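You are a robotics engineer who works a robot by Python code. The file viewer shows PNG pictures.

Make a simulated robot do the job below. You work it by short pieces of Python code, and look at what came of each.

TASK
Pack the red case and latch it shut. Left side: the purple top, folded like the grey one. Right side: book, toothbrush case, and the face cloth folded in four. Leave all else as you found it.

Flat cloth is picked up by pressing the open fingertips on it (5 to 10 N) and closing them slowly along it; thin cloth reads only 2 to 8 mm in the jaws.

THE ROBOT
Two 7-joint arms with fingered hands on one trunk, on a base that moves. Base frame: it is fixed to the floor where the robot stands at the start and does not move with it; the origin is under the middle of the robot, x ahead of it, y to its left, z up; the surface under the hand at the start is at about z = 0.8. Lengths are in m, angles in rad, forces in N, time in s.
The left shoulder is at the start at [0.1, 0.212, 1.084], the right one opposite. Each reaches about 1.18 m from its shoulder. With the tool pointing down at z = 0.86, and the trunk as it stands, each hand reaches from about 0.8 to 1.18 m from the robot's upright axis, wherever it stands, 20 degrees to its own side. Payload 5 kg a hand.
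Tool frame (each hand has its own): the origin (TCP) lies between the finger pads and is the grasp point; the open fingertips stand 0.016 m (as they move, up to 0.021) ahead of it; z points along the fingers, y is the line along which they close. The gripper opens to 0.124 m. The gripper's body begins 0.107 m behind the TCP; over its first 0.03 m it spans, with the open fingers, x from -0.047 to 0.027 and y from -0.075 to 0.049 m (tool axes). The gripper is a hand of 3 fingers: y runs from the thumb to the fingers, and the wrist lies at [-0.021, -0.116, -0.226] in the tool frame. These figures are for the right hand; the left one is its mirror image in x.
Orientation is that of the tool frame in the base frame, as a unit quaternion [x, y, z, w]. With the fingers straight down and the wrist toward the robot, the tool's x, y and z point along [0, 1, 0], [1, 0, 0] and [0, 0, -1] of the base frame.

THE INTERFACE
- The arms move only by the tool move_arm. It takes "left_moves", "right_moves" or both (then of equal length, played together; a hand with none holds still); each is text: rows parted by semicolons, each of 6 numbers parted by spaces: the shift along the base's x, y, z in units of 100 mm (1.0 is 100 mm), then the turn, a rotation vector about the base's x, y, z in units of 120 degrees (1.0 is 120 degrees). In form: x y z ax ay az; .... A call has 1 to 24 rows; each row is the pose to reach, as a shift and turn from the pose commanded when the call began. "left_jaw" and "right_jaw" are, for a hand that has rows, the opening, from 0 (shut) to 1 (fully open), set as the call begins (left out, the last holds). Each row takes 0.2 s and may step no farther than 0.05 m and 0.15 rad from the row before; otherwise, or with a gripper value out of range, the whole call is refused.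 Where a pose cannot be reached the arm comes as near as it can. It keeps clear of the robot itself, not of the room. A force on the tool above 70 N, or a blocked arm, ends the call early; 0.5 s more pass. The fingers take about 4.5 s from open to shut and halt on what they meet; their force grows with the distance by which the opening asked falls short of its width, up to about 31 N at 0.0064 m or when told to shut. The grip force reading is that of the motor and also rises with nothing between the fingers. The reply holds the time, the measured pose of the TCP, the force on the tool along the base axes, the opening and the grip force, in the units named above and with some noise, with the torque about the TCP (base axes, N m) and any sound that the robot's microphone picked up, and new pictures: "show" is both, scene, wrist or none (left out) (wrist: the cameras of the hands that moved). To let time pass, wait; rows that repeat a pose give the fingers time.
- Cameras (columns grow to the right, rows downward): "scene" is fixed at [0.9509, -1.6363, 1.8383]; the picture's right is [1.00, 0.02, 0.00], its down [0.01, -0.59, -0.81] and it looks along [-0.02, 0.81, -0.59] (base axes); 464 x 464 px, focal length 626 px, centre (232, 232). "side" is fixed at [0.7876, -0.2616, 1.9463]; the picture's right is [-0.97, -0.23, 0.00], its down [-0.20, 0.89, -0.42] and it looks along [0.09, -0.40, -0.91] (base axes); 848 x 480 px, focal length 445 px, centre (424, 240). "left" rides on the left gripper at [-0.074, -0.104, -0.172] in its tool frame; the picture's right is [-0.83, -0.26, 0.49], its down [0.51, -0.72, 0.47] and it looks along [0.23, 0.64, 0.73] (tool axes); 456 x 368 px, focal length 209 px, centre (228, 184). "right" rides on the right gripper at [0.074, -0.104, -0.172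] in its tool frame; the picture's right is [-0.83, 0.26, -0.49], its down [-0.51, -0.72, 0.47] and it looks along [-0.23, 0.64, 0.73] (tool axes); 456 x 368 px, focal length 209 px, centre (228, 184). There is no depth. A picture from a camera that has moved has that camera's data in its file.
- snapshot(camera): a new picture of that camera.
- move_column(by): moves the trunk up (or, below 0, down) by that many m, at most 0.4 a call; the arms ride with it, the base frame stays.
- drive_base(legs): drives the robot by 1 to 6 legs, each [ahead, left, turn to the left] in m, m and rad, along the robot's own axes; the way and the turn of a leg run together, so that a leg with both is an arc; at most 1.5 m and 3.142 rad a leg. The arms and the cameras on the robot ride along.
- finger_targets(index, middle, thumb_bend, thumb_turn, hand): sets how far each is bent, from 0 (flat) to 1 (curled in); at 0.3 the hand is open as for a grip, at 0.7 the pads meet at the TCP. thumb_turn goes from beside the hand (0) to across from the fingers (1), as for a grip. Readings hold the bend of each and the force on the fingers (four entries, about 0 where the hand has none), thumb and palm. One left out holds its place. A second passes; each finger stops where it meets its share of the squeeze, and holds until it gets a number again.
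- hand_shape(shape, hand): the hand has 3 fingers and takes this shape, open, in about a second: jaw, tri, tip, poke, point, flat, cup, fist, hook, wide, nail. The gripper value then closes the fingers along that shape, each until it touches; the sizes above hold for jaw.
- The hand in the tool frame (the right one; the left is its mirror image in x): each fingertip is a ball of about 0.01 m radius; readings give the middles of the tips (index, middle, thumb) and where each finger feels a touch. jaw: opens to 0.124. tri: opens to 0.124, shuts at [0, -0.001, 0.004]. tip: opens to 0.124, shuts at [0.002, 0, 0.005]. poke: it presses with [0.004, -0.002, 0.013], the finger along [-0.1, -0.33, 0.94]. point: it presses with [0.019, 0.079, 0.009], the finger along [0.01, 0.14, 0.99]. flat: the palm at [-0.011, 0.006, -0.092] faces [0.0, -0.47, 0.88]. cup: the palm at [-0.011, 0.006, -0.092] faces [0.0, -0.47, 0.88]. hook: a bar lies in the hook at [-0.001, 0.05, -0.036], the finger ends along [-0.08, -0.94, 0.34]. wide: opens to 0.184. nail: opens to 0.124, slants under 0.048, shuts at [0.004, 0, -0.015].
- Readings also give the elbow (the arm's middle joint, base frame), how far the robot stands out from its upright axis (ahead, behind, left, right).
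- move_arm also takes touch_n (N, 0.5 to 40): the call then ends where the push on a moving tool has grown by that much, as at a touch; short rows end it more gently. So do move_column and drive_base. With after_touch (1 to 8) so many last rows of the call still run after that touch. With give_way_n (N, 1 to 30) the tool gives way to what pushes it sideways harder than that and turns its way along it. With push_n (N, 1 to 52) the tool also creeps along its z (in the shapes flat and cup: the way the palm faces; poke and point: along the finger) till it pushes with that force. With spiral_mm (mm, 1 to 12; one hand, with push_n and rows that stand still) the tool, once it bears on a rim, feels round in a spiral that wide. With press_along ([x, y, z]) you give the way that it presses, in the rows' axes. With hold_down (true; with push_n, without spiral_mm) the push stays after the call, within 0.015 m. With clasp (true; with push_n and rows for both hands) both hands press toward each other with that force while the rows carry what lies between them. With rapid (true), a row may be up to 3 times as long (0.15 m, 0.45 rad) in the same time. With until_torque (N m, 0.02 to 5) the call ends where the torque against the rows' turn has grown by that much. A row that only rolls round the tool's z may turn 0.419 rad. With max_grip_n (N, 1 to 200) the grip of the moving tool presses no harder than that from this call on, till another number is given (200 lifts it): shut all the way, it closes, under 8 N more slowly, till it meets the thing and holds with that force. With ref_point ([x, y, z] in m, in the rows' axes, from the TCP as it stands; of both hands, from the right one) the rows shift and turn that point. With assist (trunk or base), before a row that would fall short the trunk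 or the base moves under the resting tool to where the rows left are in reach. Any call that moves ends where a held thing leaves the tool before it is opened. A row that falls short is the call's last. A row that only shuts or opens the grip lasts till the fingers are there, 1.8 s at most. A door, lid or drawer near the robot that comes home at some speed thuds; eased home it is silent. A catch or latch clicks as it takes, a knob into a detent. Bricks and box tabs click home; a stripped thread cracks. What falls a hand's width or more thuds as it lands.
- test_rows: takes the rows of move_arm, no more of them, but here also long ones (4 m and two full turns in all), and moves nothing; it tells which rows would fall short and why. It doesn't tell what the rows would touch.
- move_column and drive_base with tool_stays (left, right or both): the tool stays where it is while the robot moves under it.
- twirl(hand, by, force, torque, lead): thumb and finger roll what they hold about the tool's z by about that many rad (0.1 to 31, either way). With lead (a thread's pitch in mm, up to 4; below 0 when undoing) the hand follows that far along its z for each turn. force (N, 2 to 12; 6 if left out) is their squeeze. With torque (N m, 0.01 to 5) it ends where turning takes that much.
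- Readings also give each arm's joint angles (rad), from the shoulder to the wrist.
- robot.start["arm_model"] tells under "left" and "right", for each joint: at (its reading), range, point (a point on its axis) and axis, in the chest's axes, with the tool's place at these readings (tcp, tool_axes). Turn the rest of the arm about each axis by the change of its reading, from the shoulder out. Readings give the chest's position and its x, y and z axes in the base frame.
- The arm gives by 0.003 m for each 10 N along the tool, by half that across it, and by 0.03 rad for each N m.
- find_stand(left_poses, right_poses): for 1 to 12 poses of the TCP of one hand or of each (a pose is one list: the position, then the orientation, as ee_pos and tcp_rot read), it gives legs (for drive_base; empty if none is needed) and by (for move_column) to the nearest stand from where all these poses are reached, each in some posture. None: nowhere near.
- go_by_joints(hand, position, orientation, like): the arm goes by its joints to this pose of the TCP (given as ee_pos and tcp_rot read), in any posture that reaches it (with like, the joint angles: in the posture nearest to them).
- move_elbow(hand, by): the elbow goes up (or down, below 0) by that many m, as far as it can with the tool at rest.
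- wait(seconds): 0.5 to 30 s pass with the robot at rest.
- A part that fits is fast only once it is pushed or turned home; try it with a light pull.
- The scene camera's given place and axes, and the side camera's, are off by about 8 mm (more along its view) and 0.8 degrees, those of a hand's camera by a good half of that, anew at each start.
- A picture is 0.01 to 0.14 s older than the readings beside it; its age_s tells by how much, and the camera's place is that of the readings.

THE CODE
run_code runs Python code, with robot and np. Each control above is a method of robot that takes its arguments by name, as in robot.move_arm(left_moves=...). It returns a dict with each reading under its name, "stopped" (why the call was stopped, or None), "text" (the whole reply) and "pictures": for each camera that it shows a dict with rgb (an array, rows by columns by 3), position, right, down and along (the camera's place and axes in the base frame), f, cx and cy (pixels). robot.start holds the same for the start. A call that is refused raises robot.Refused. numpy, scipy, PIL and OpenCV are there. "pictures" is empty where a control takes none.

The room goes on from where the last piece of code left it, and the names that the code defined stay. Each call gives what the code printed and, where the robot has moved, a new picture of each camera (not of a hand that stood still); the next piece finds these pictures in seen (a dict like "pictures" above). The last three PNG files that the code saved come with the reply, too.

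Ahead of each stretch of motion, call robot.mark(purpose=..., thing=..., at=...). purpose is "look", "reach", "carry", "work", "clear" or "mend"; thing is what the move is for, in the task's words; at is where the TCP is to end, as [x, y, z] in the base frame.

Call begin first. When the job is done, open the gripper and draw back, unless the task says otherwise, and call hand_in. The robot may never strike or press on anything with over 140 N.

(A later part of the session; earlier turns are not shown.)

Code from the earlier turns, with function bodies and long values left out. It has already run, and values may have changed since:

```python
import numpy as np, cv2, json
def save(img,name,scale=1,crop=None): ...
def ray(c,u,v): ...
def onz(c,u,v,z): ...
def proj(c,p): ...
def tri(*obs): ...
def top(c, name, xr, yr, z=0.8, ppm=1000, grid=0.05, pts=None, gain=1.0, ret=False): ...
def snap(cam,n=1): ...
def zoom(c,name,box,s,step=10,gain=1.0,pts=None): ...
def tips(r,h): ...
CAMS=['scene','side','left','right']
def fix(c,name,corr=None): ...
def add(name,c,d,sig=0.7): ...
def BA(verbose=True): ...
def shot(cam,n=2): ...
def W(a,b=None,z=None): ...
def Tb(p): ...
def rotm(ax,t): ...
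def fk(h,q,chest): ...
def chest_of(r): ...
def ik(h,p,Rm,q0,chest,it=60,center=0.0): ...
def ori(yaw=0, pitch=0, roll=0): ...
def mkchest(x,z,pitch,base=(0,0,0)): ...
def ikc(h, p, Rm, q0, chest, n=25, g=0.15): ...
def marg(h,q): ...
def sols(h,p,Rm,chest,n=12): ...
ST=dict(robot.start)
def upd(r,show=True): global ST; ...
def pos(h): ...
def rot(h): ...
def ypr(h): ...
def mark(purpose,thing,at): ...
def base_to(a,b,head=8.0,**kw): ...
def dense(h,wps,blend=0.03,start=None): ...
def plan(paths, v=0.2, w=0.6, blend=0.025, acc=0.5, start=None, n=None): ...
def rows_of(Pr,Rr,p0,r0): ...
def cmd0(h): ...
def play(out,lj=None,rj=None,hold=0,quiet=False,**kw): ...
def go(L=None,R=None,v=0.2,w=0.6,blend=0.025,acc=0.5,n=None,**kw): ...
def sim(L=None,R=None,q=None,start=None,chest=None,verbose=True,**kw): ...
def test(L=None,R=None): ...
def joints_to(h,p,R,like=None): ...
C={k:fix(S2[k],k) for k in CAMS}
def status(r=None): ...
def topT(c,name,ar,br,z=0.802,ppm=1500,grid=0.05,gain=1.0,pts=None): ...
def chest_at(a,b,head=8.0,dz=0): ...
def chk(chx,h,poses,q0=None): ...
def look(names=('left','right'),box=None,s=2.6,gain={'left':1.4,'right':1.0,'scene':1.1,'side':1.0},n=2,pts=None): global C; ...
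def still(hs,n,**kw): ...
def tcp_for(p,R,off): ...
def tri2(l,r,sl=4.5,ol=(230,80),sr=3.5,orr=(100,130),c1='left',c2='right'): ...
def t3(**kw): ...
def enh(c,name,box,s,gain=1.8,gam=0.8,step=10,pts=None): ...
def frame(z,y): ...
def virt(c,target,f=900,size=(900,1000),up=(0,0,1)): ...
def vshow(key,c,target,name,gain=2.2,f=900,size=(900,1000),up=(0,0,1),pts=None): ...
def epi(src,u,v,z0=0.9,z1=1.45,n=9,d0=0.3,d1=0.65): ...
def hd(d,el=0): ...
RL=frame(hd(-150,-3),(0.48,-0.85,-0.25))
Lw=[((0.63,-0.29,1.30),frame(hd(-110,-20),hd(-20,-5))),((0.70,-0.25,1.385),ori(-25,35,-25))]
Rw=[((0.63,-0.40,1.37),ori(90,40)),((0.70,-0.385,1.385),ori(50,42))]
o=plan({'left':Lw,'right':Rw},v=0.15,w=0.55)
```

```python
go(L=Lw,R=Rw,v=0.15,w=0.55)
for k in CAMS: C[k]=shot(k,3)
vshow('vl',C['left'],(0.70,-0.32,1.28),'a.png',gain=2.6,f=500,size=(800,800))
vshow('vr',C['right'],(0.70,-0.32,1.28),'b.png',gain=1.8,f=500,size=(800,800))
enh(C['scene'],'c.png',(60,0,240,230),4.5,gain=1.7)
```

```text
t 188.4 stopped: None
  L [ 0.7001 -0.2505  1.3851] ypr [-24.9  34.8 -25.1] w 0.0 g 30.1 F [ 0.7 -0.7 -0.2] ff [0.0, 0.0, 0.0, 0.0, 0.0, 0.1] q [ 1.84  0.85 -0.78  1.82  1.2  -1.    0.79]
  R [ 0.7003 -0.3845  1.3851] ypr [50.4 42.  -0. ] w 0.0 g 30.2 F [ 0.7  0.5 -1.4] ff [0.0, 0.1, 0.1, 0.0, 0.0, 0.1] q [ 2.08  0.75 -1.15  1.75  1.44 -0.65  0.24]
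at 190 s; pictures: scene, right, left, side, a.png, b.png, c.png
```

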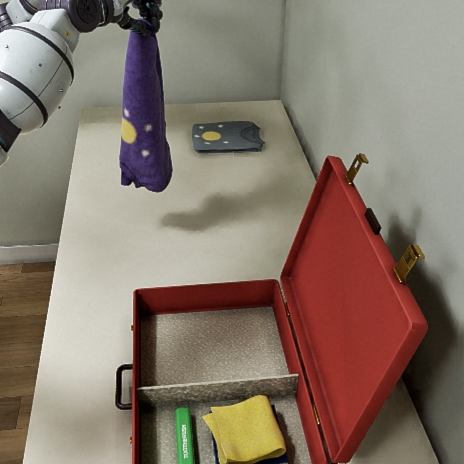

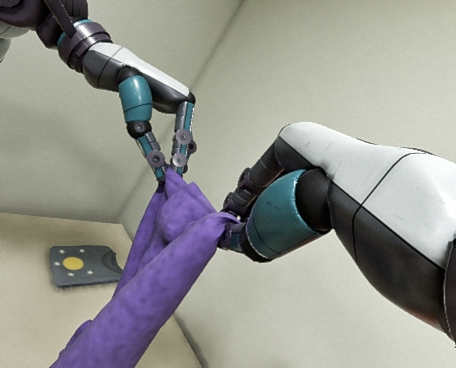

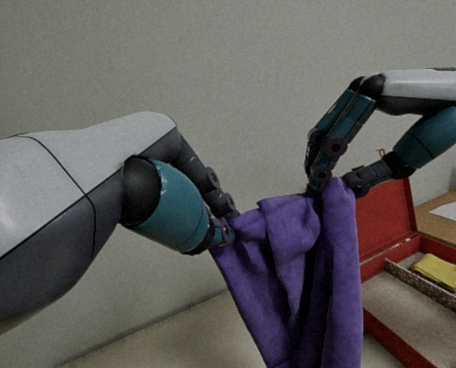

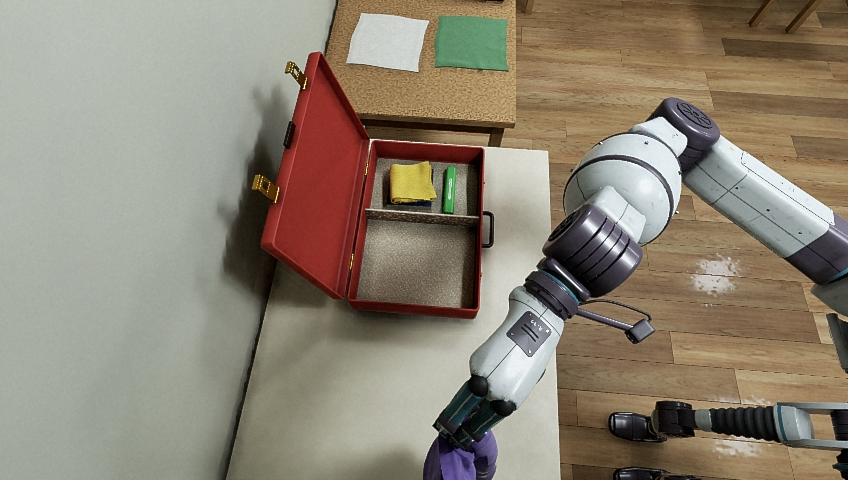

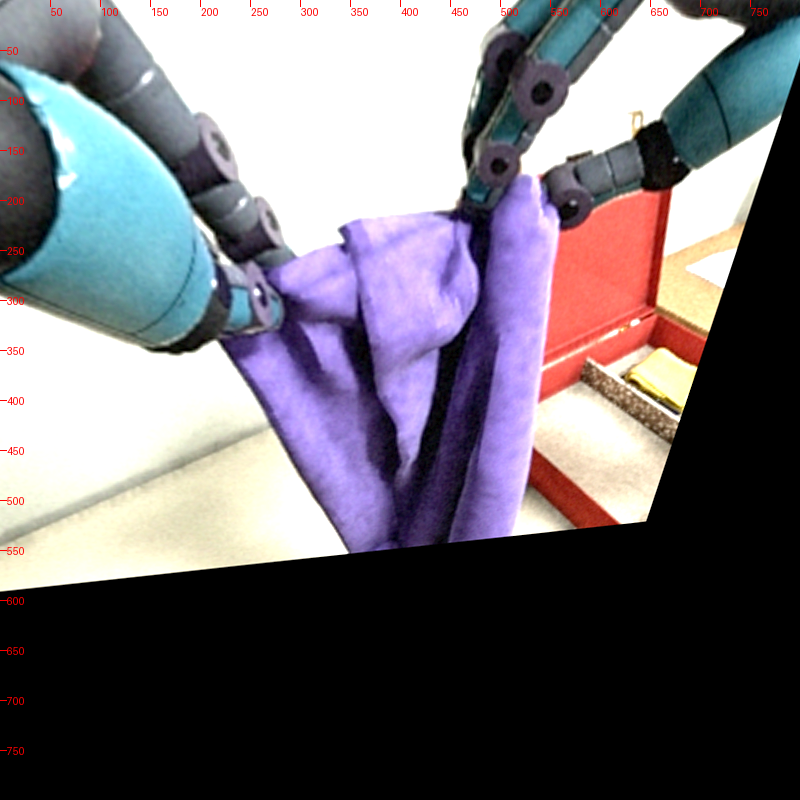

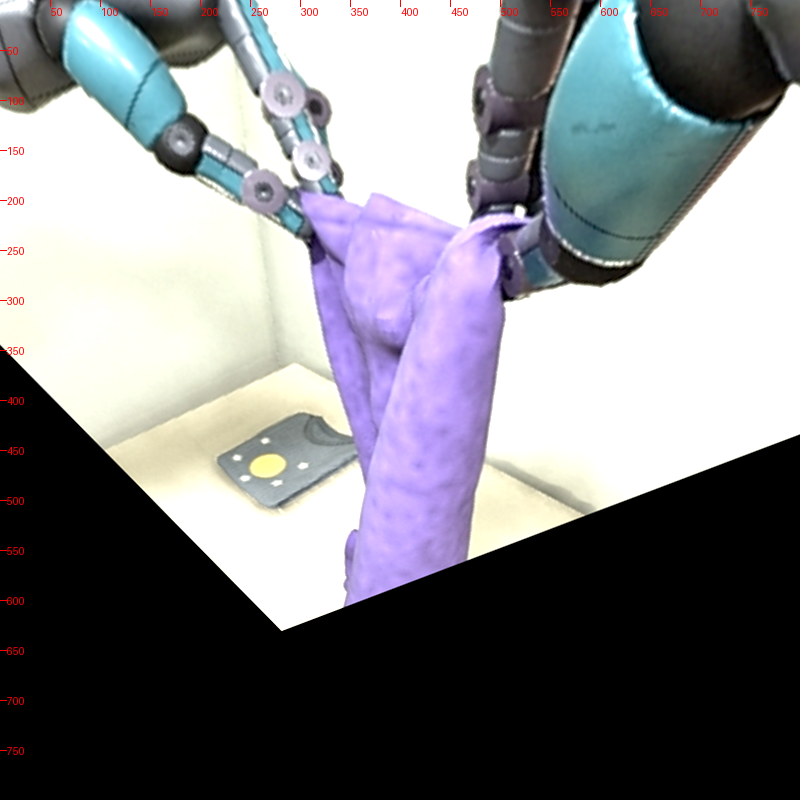

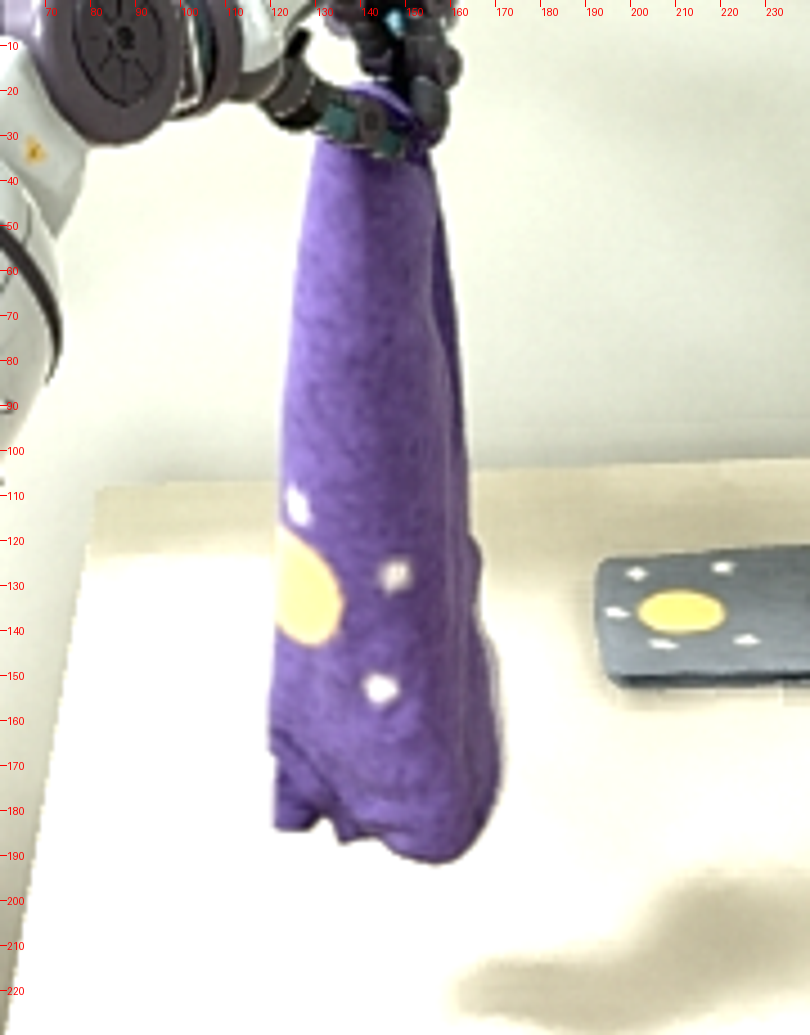

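```python
mark('clear','purple top',(0.62,-0.47,1.15))
go(L=[((0.70,-0.26,1.41),ori(-25,35,-25))],R=[((0.695,-0.335,1.30),ori(50,35))],v=0.1,quiet=True)
go(R=[((0.695,-0.337,1.295),ori(50,30))],n=4,rj=0.45,quiet=True)
go(R=[((0.64,-0.42,1.27),ori(45,30)),((0.62,-0.45,1.14),ori(35,35,25))],v=0.15)
upd(robot.wait(seconds=0.5),False)
for k in CAMS: C[k]=shot(k,3)
vshow('vl',C['left'],(0.70,-0.27,1.28),'a.png',gain=2.6,f=500,size=(800,800))
vshow('vr',C['right'],(0.70,-0.27,1.15),'b.png',gain=1.6,f=650,size=(800,1000))
enh(C['scene'],'c.png',(60,0,240,240),4.5,gain=1.7)
```

```text
t 195.5 stopped: None
  L [ 0.7    -0.2599  1.4099] ypr [-25.   34.8 -25.2] w 0.0 g 29.9 F [ 0.4  0.2 -0.5] ff [0.0, 0.0, 0.1, 0.1, 0.0, 0.0] q [ 1.88  0.82 -0.78  1.79  1.21 -1.04  0.79]
  R [ 0.6198 -0.4496  1.1406] ypr [35.3 35.5 25.1] w 0.0562 g 0.1 F [ 1.1 -0.8 -1. ] ff [0.0, 0.0, 0.0, 0.0, 0.0, 0.0] q [ 1.64  1.02 -1.13  2.11  0.89 -0.55  1.03]
at 196 s; pictures: scene, right, left, side, a.png, b.png, c.png
```

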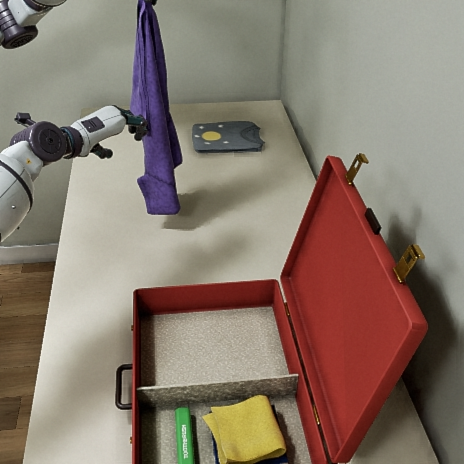

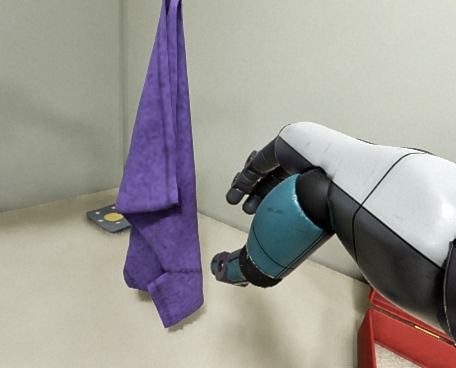

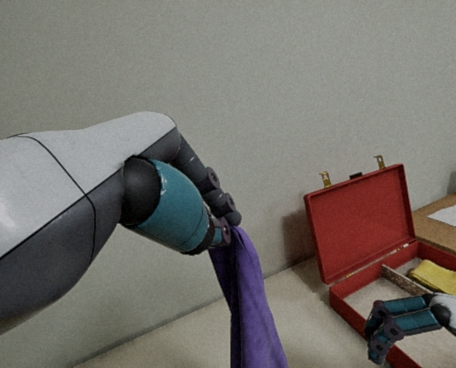

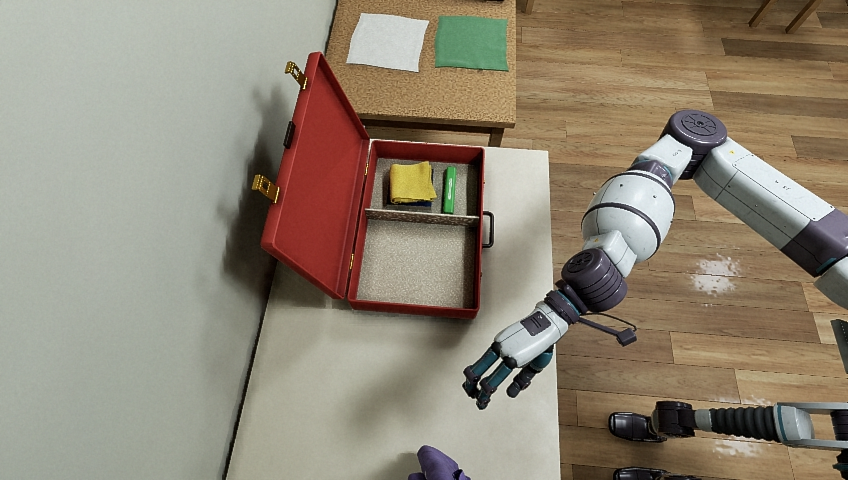

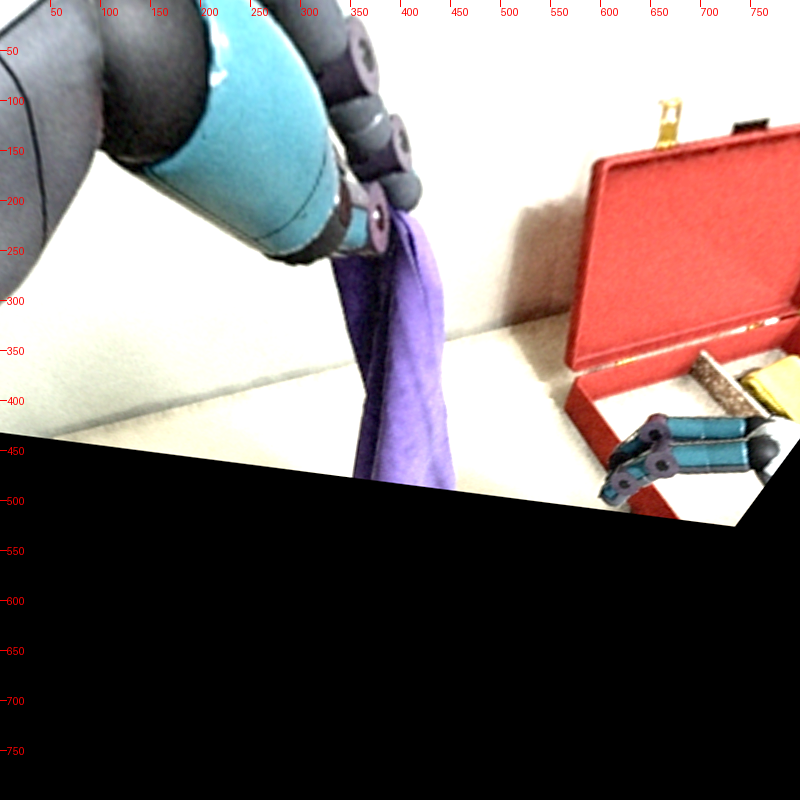

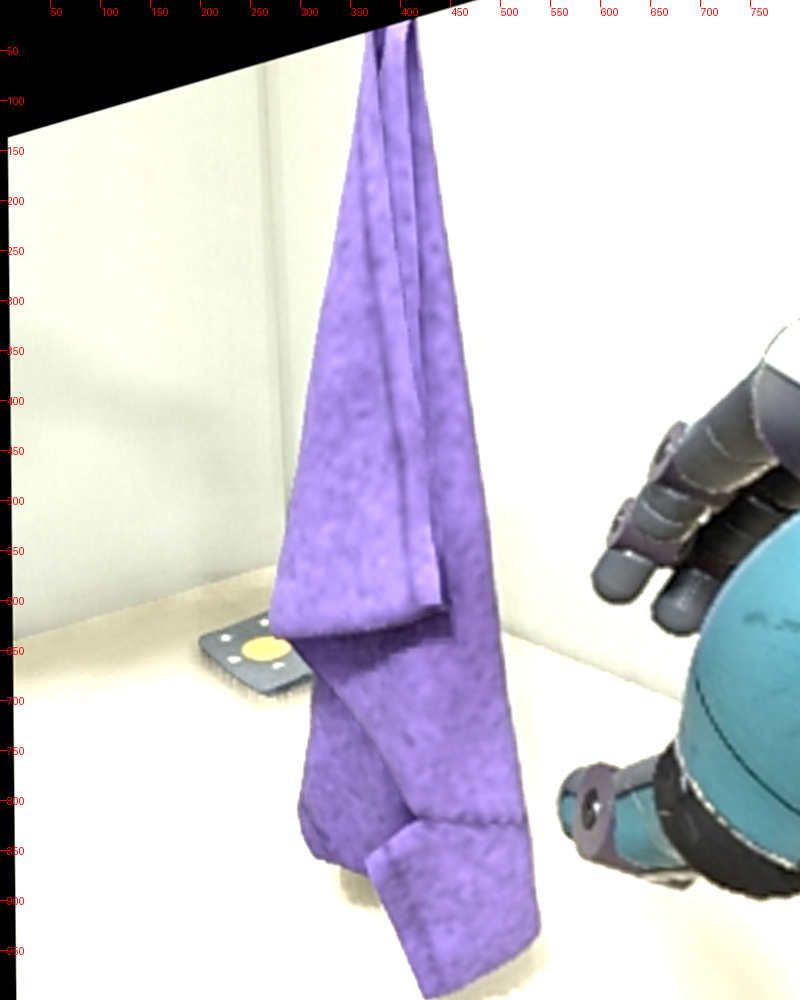

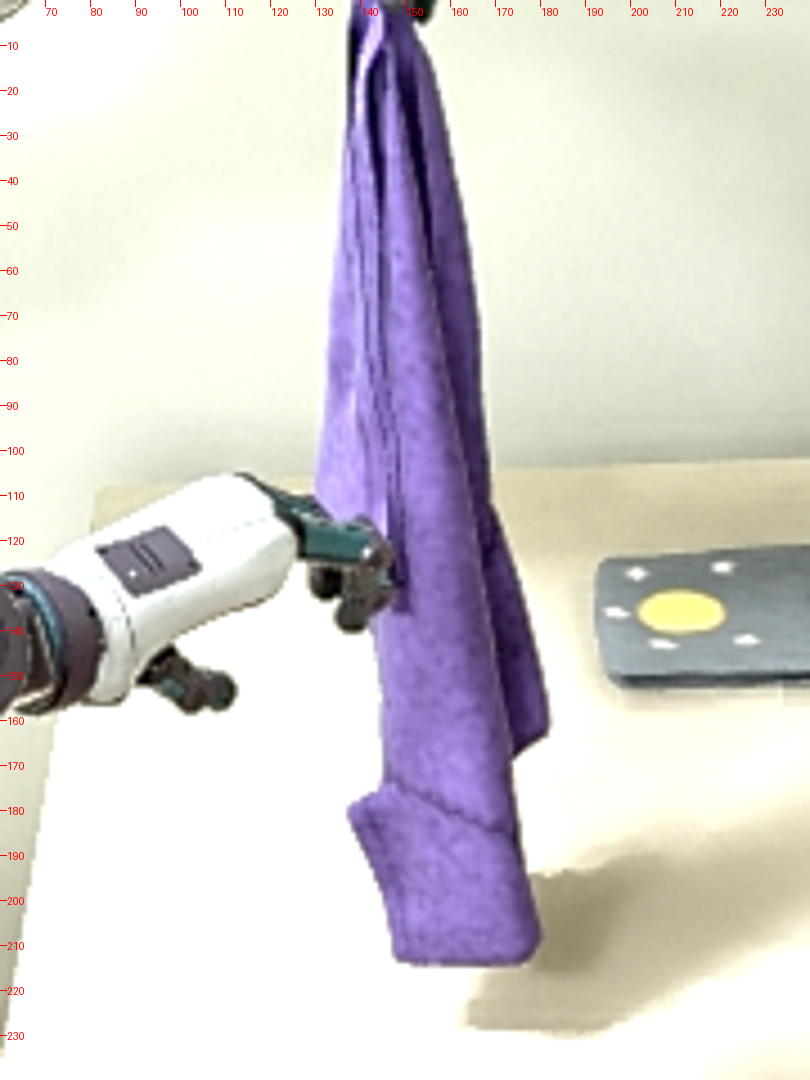

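```python
E=epi('vr',443,606,d0=0.28,d1=0.42,n=8);E2=epi('vr',270,622,d0=0.28,d1=0.42,n=8)
for e in(E,E2): print(np.array([np.r_[Tb(p),proj(C['scene'],p),proj(C['side'],p)] for p in e]).round(3))
C['scene']=shot('scene',6)
enh(C['scene'],'a.png',(115,85,185,150),14,gain=1.7,pts=E+E2)
vshow('vr2',C['right'],(0.68,-0.29,1.12),'b.png',gain=1.6,f=1600,size=(800,800))
```

```text
[[  0.636  -0.362   1.133 127.737 128.206 487.336 448.9  ]
 [  0.65   -0.349   1.125 133.757 128.709 478.351 456.067]
 [  0.664  -0.337   1.116 139.652 129.202 469.435 463.177]
 [  0.677  -0.325   1.108 145.426 129.684 460.59  470.232]
 [  0.691  -0.313   1.1   151.084 130.157 451.814 477.231]
 [  0.705  -0.301   1.092 156.628 130.621 443.107 484.176]
 [  0.718  -0.289   1.084 162.062 131.075 434.467 491.067]
 [  0.732  -0.277   1.076 167.389 131.52  425.893 497.905]]
[[  0.58   -0.316   1.129 104.875 122.339 521.211 482.784]
 [  0.589  -0.301   1.12  109.413 122.486 514.334 492.464]
 [  0.599  -0.285   1.112 113.846 122.629 507.489 502.097]
 [  0.608  -0.27    1.103 118.177 122.769 500.677 511.684]
 [  0.618  -0.255   1.095 122.411 122.905 493.898 521.226]
 [  0.628  -0.239   1.086 126.549 123.039 487.15  530.723]
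 [  0.637  -0.224   1.078 130.596 123.17  480.434 540.175]
 [  0.647  -0.209   1.069 134.554 123.297 473.75  549.582]]
at 196 s; pictures: a.png, b.png
```

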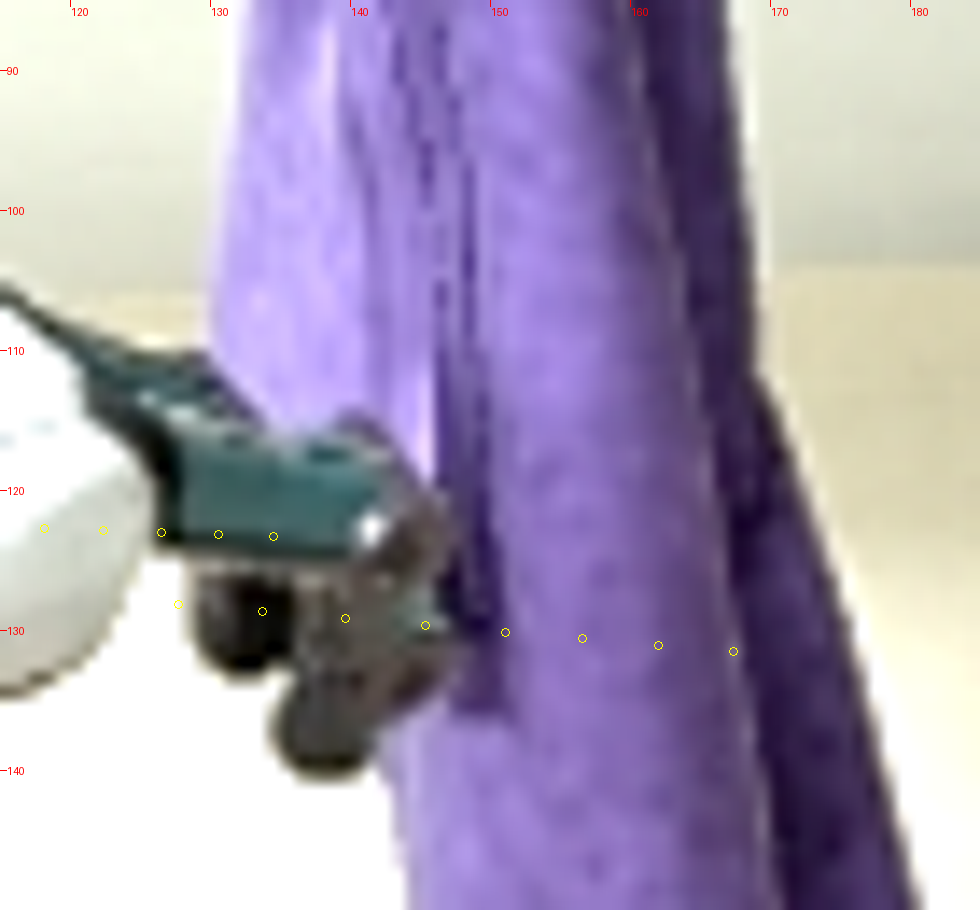

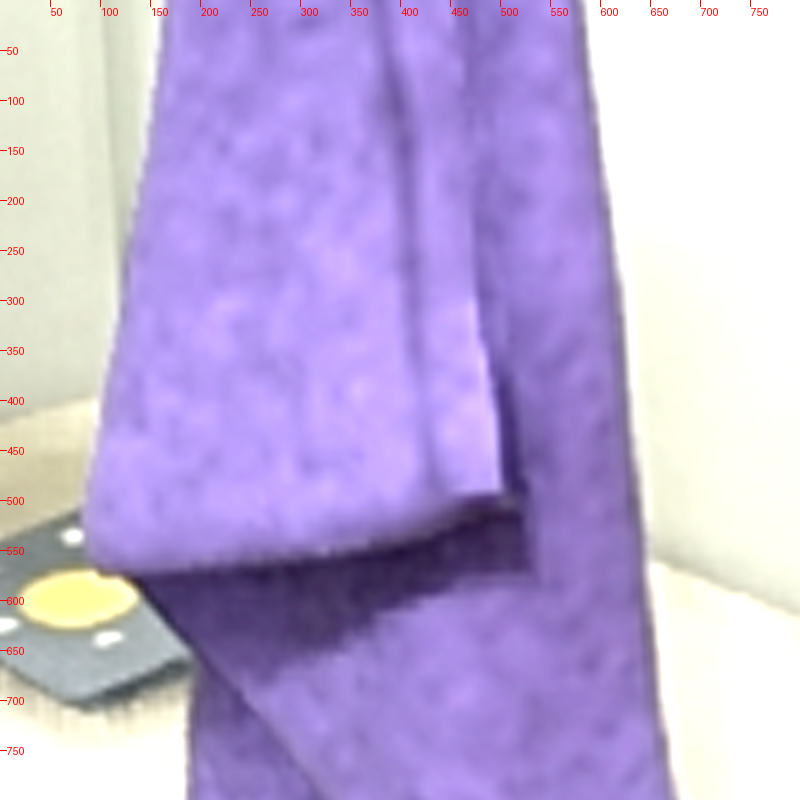

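```python
mark('reach','purple top',(0.665,-0.31,1.12))
RR=frame(hd(88,-5),hd(-2))
Lw=[((0.70,-0.26,1.41),ori(-47,35,-25))];Rw=[((0.635,-0.40,1.122),RR)]
sim(L=Lw,R=Rw);test(L=Lw,R=Rw)
go(L=Lw,R=Rw,v=0.12,w=0.5,rj=0.4)
upd(robot.wait(seconds=0.5),False)
for k in CAMS: C[k]=shot(k,4)
vshow('vr',C['right'],(0.67,-0.30,1.13),'a.png',gain=1.6,f=1000,size=(800,800))
enh(C['scene'],'b.png',(100,70,200,170),10,gain=1.7)
enh(C['side'],'c.png',(400,400,520,480),8,gain=1.7)
```

```text
left rows 11 min margin 0.73 max err 0.000 q end [ 1.82  0.72 -0.64  1.56  1.66 -1.1   0.23] elbow end [0.33 0.12 1.2 ] elbow zmin 1.20
right rows 11 min margin 0.41 max err 0.000 q end [ 1.    0.61 -0.48  1.98  1.17 -0.6   1.27] elbow end [ 0.2  -0.86  0.92] elbow zmin 0.92
every row is in reach
left fingertips at the last pose, as now bent (base frame): [[0.728, -0.171, 1.412], [0.743, -0.152, 1.4], [0.726, -0.156, 1.4]]
right fingertips at the last pose, as now bent (base frame): [[0.72, -0.299, 1.13], [0.722, -0.3, 1.107], [0.645, -0.309, 1.122]]
t 199.2 stopped: None
  L [ 0.6999 -0.2605  1.4103] ypr [-46.7  34.9 -25.1] w 0.0 g 29.1 F [ 0.5  0.3 -0.8] ff [0.1, 0.0, 0.1, 0.0, 0.0, 0.0] q [ 1.84  0.74 -0.67  1.57  1.68 -1.08  0.23]
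  R [ 0.6349 -0.4002  1.123 ] ypr [-0.8  1.4 85.4] w 0.0475 g 0.0 F [ 1.6 -1.2 -0.6] ff [0.0, 0.0, 0.0, 0.0, 0.0, 0.0] q [ 1.28  0.86 -0.91  1.98  1.04 -0.28  1.64]
at 200 s; pictures: scene, right, left, side, a.png, b.png, c.png
```

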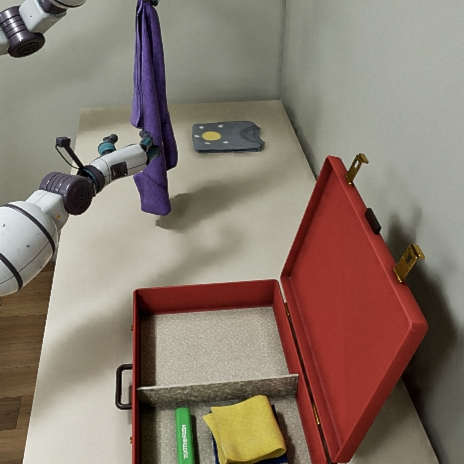

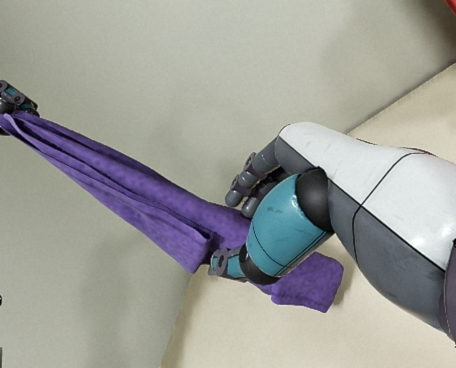

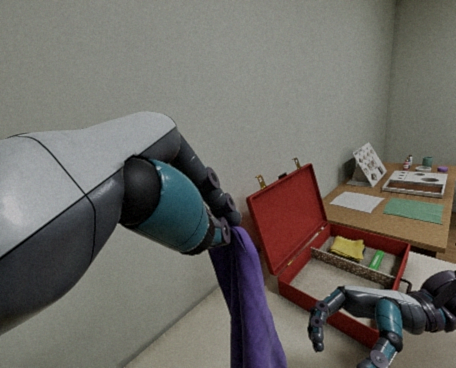

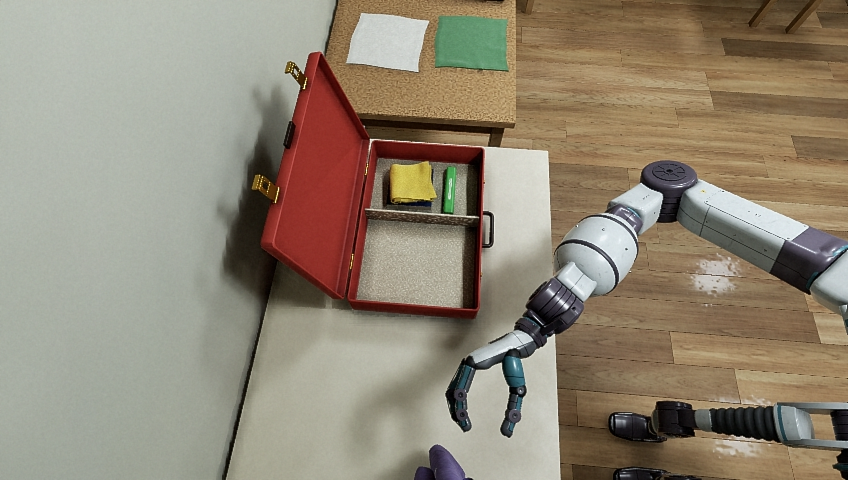

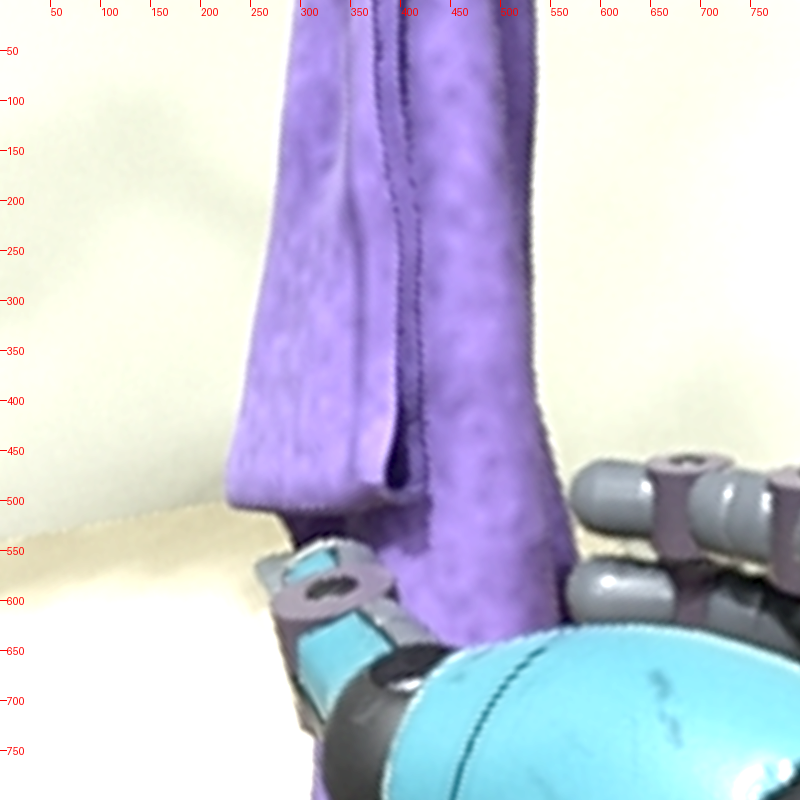

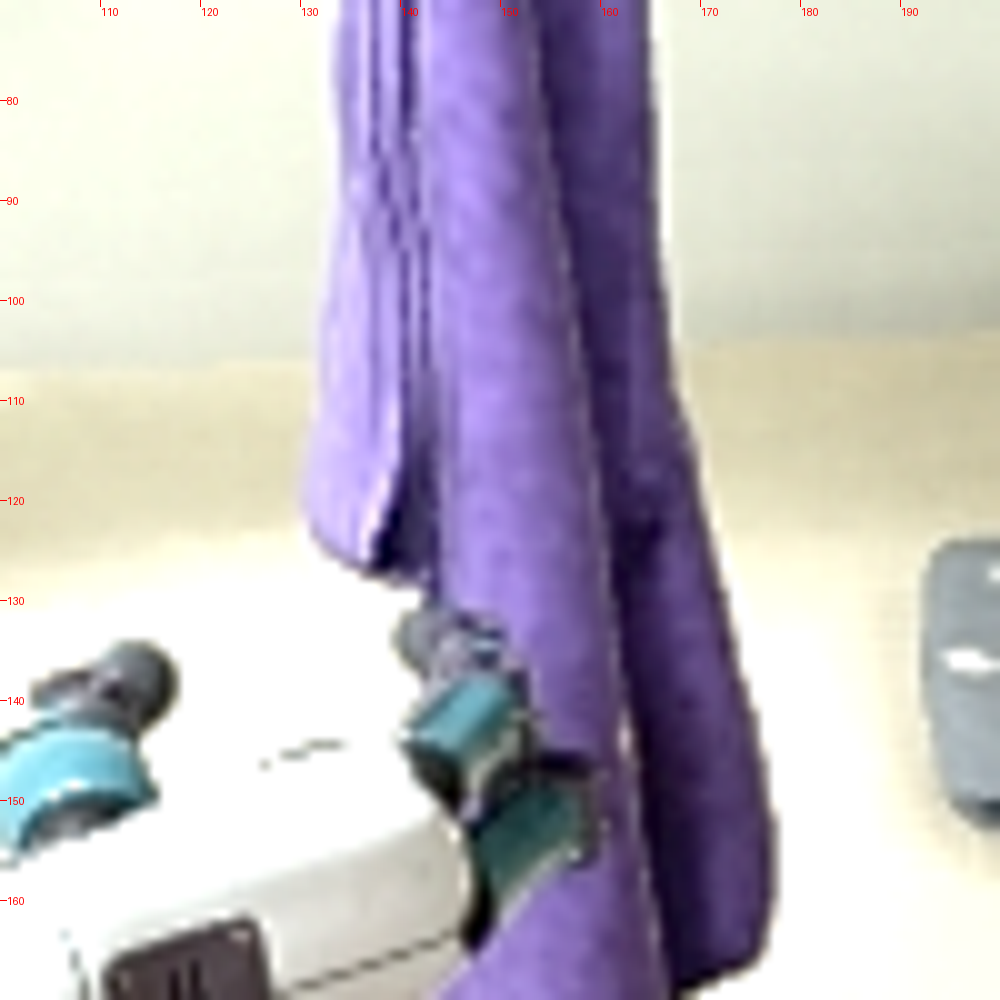

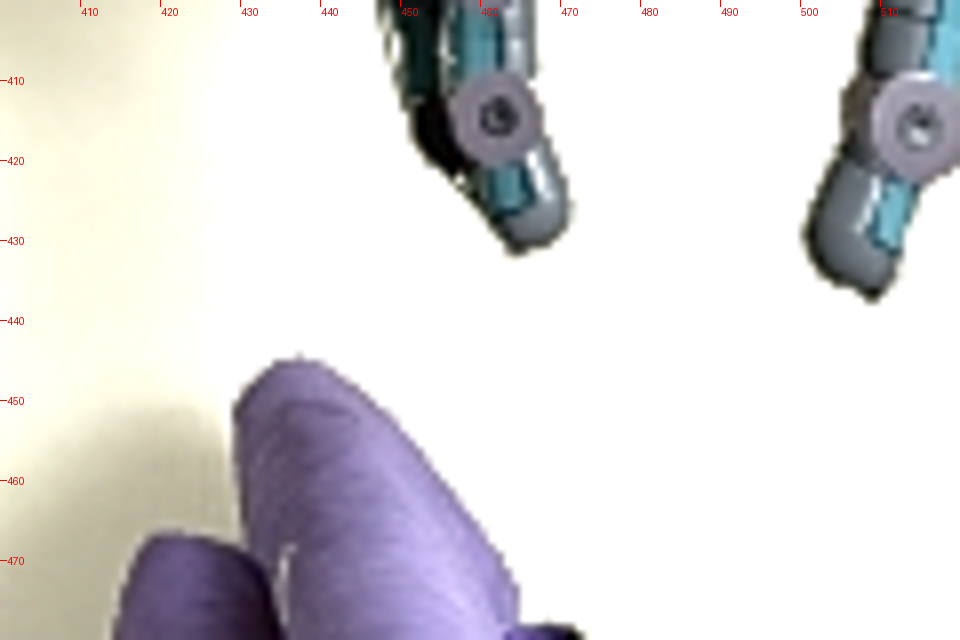

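```python
mark('work','purple top',(0.57,-0.26,1.25))
Lw=[((0.70,-0.26,1.35),ori(-47,30,-25)),((0.57,-0.26,1.25),ori(-47,22,-22))]
Rw=[((0.60,-0.42,1.08),RR),((0.52,-0.42,0.985),frame(hd(88,-15),hd(-2)))]
sim(L=Lw,R=Rw);test(L=Lw,R=Rw)
go(L=Lw,R=Rw,v=0.12,w=0.5,blend=0.012)
for k in CAMS: C[k]=shot(k,4)
vshow('vr',C['right'],(0.57,-0.30,0.99),'a.png',gain=1.6,f=600,size=(800,800))
enh(C['scene'],'b.png',(50,50,220,240),5.5,gain=1.6)
enh(C['side'],'c.png',(420,390,580,480),7,gain=1.7)
```

```text
left rows 8 min margin 0.55 max err 0.000 q end [ 1.61  0.96 -0.69  1.96  1.7  -1.08  0.28] elbow end [0.23 0.2  1.16] elbow zmin 1.16
right rows 8 min margin 0.34 max err 0.000 q end [ 0.72  0.81 -0.54  2.17  0.97 -0.48  1.31] elbow end [ 0.08 -0.94  0.93] elbow zmin 0.93
every row is in reach
left fingertips at the last pose, as now bent (base frame): [[0.597, -0.188, 1.25], [0.614, -0.169, 1.24], [0.597, -0.172, 1.241]]
right fingertips at the last pose, as now bent (base frame): [[0.606, -0.333, 0.992], [0.607, -0.339, 0.97], [0.538, -0.344, 0.984]]
t 202.5 stopped: None
  L [ 0.5702 -0.2608  1.2496] ypr [-47.   22.3 -22.1] w 0.0 g 30.0 F [ 1.  -0.1 -1. ] ff [0.0, 0.1, 0.1, 0.1, 0.1, 0.0] q [ 1.62  0.96 -0.71  1.96  1.7  -1.07  0.29]
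  R [ 0.5204 -0.4198  0.9854] ypr [-2.   0.3 75.4] w 0.0475 g 0.0 F [ 1.8 -1.1 -0.6] ff [0.0, 0.0, 0.0, 0.0, 0.0, 0.1] q [ 0.9   0.96 -0.79  2.17  0.73 -0.32  1.66]
at 204 s; pictures: scene, right, left, side, a.png, b.png, c.png
```

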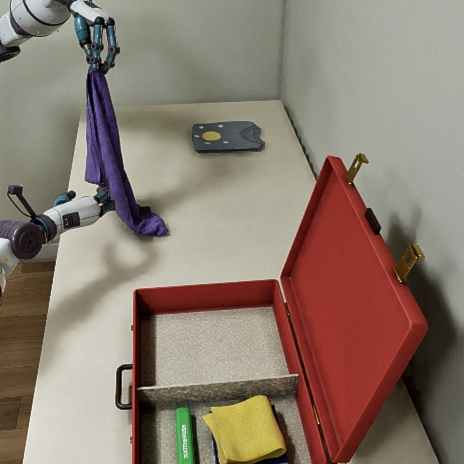

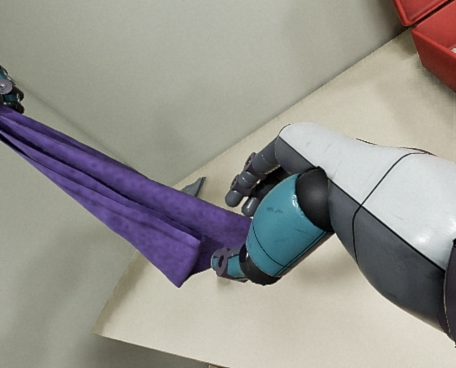

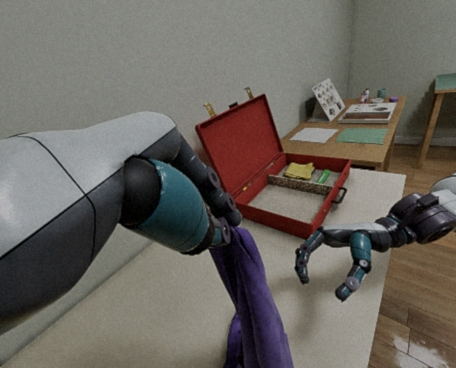

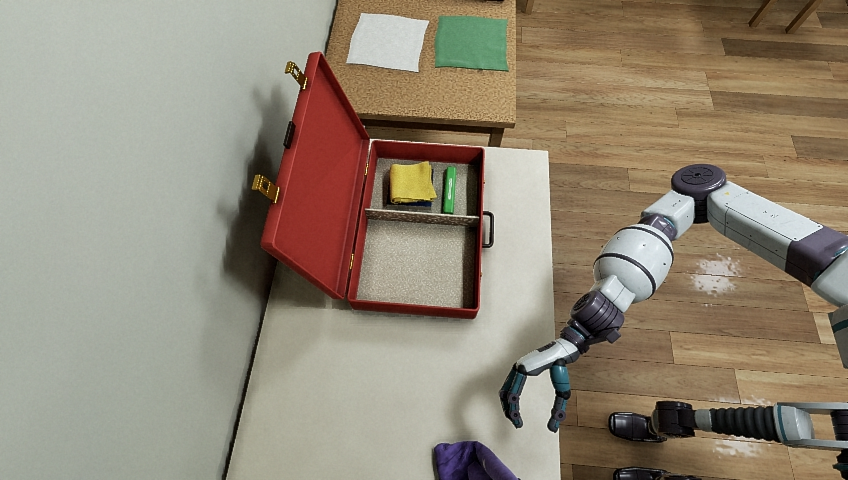

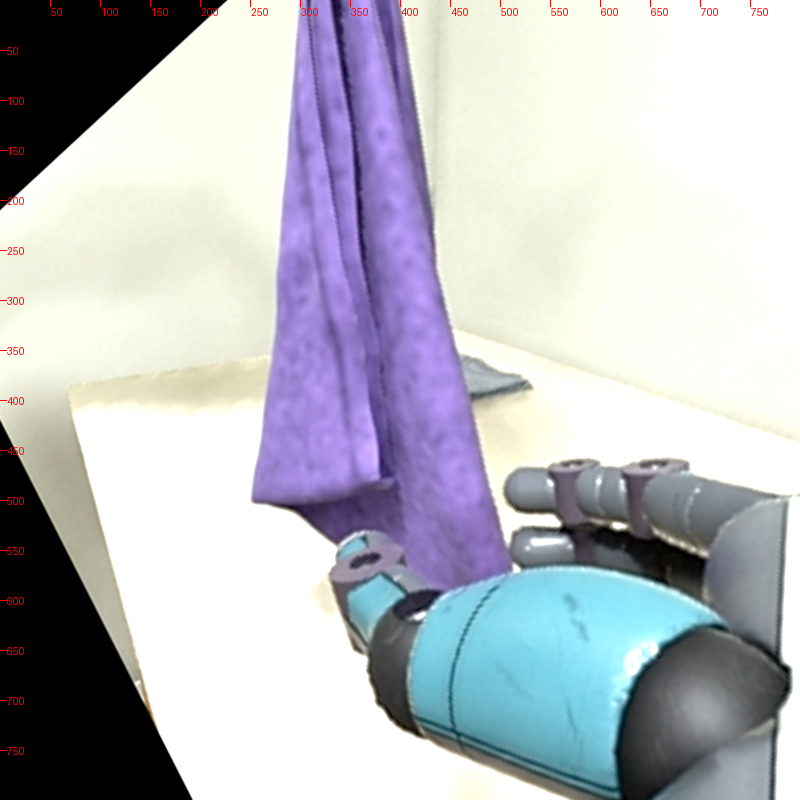

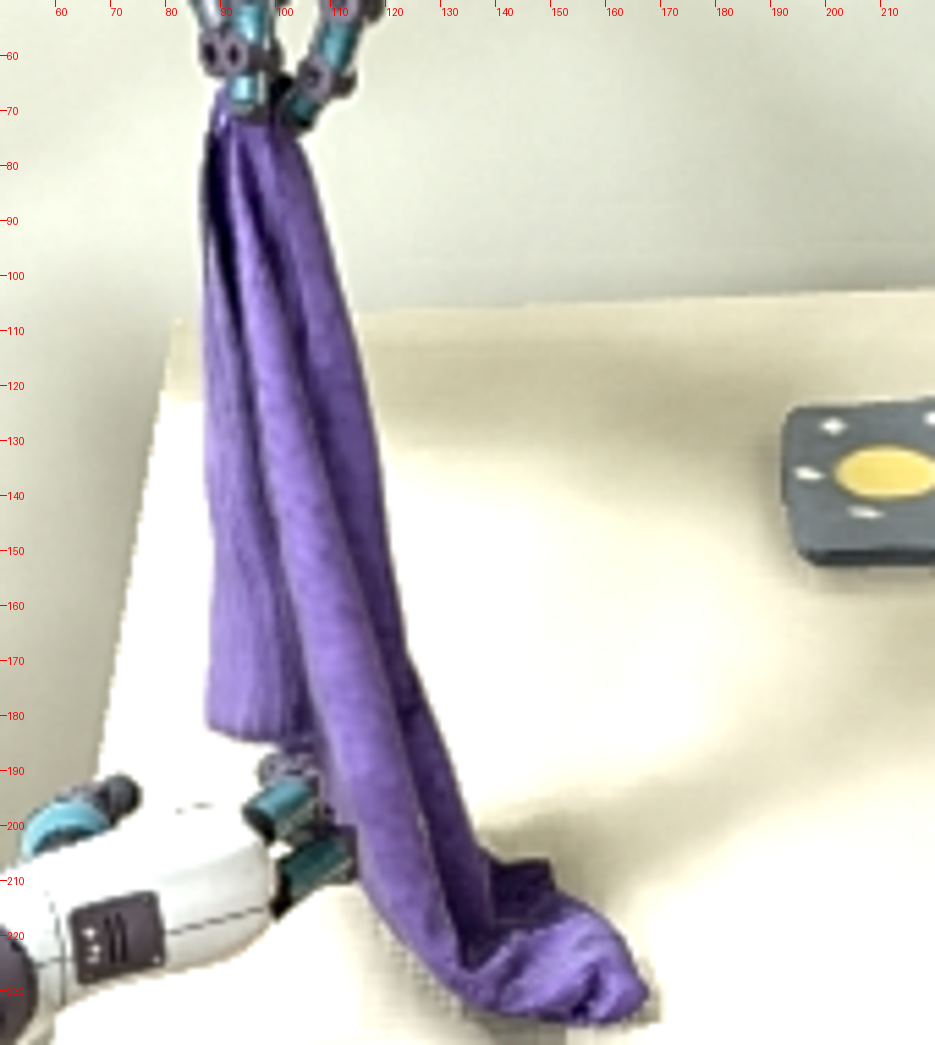

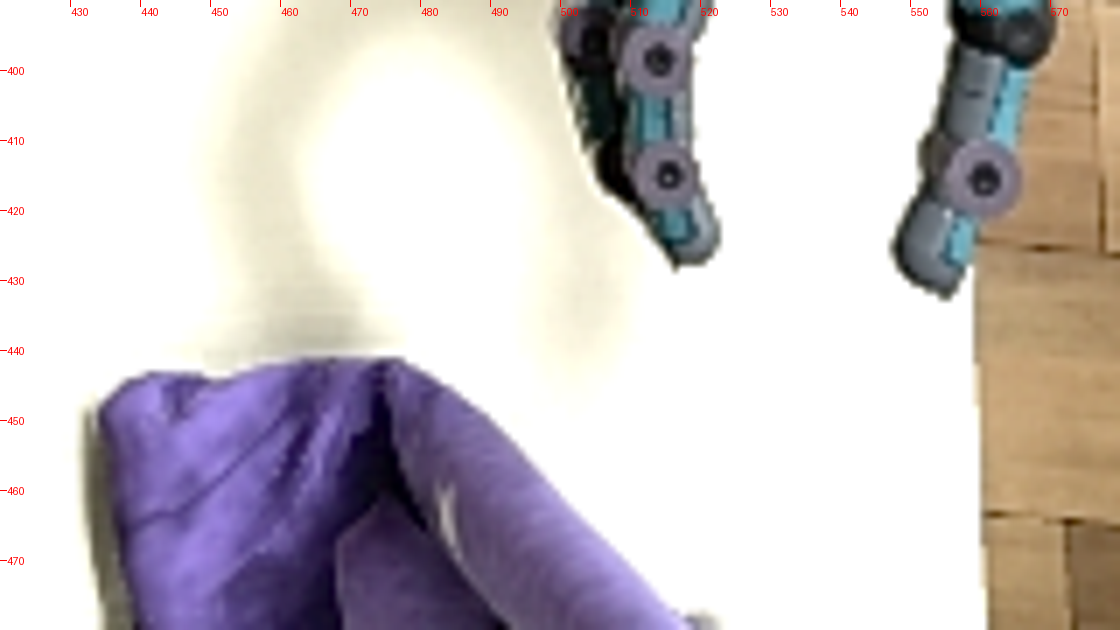

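```python
C['scene']=shot('scene',6);C['left']=shot('left',4)
E=epi('vr',388,486,d0=0.28,d1=0.40,n=7);E2=epi('vr',254,499,d0=0.30,d1=0.44,n=8)
for e in(E,E2): print(np.array([np.r_[Tb(p),proj(C['scene'],p),proj(C['side'],p),proj(C['left'],p)] for p in e]).round(3))
enh(C['scene'],'a.png',(70,145,140,210),14,gain=1.7,pts=E+E2)
enh(C['left'],'b.png',(190,220,340,368),6,gain=2.5,pts=E+E2)
```

```text
[[  0.531  -0.354   0.972  91.7   185.712 530.082 456.99  305.468 313.453]
 [  0.54   -0.338   0.962  95.96  185.483 524.705 464.967 297.394 320.869]
 [  0.549  -0.323   0.953 100.122 185.259 519.36  472.898 289.361 328.246]
 [  0.557  -0.308   0.943 104.19  185.04  514.046 480.782 281.369 335.585]
 [  0.566  -0.293   0.934 108.167 184.825 508.763 488.62  273.418 342.887]
 [  0.575  -0.277   0.925 112.057 184.616 503.511 496.413 265.507 350.152]
 [  0.584  -0.262   0.915 115.861 184.411 498.289 504.16  257.636 357.381]]
[[  0.48   -0.314   0.961  73.123 182.295 555.47  481.728 327.947 358.294]
 [  0.484  -0.297   0.951  76.014 181.901 552.034 490.841 320.835 369.725]
 [  0.489  -0.28    0.942  78.837 181.516 548.614 499.915 313.612 381.331]
 [  0.494  -0.263   0.932  81.594 181.14  545.208 508.95  306.278 393.118]
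 [  0.499  -0.246   0.923  84.288 180.773 541.817 517.946 298.83  405.088]
 [  0.504  -0.229   0.913  86.921 180.414 538.441 526.904 291.264 417.247]
 [  0.508  -0.212   0.904  89.495 180.063 535.079 535.824 283.578 429.598]
 [  0.513  -0.196   0.894  92.012 179.72  531.731 544.705 275.769 442.148]]
at 204 s; pictures: a.png, b.png
```

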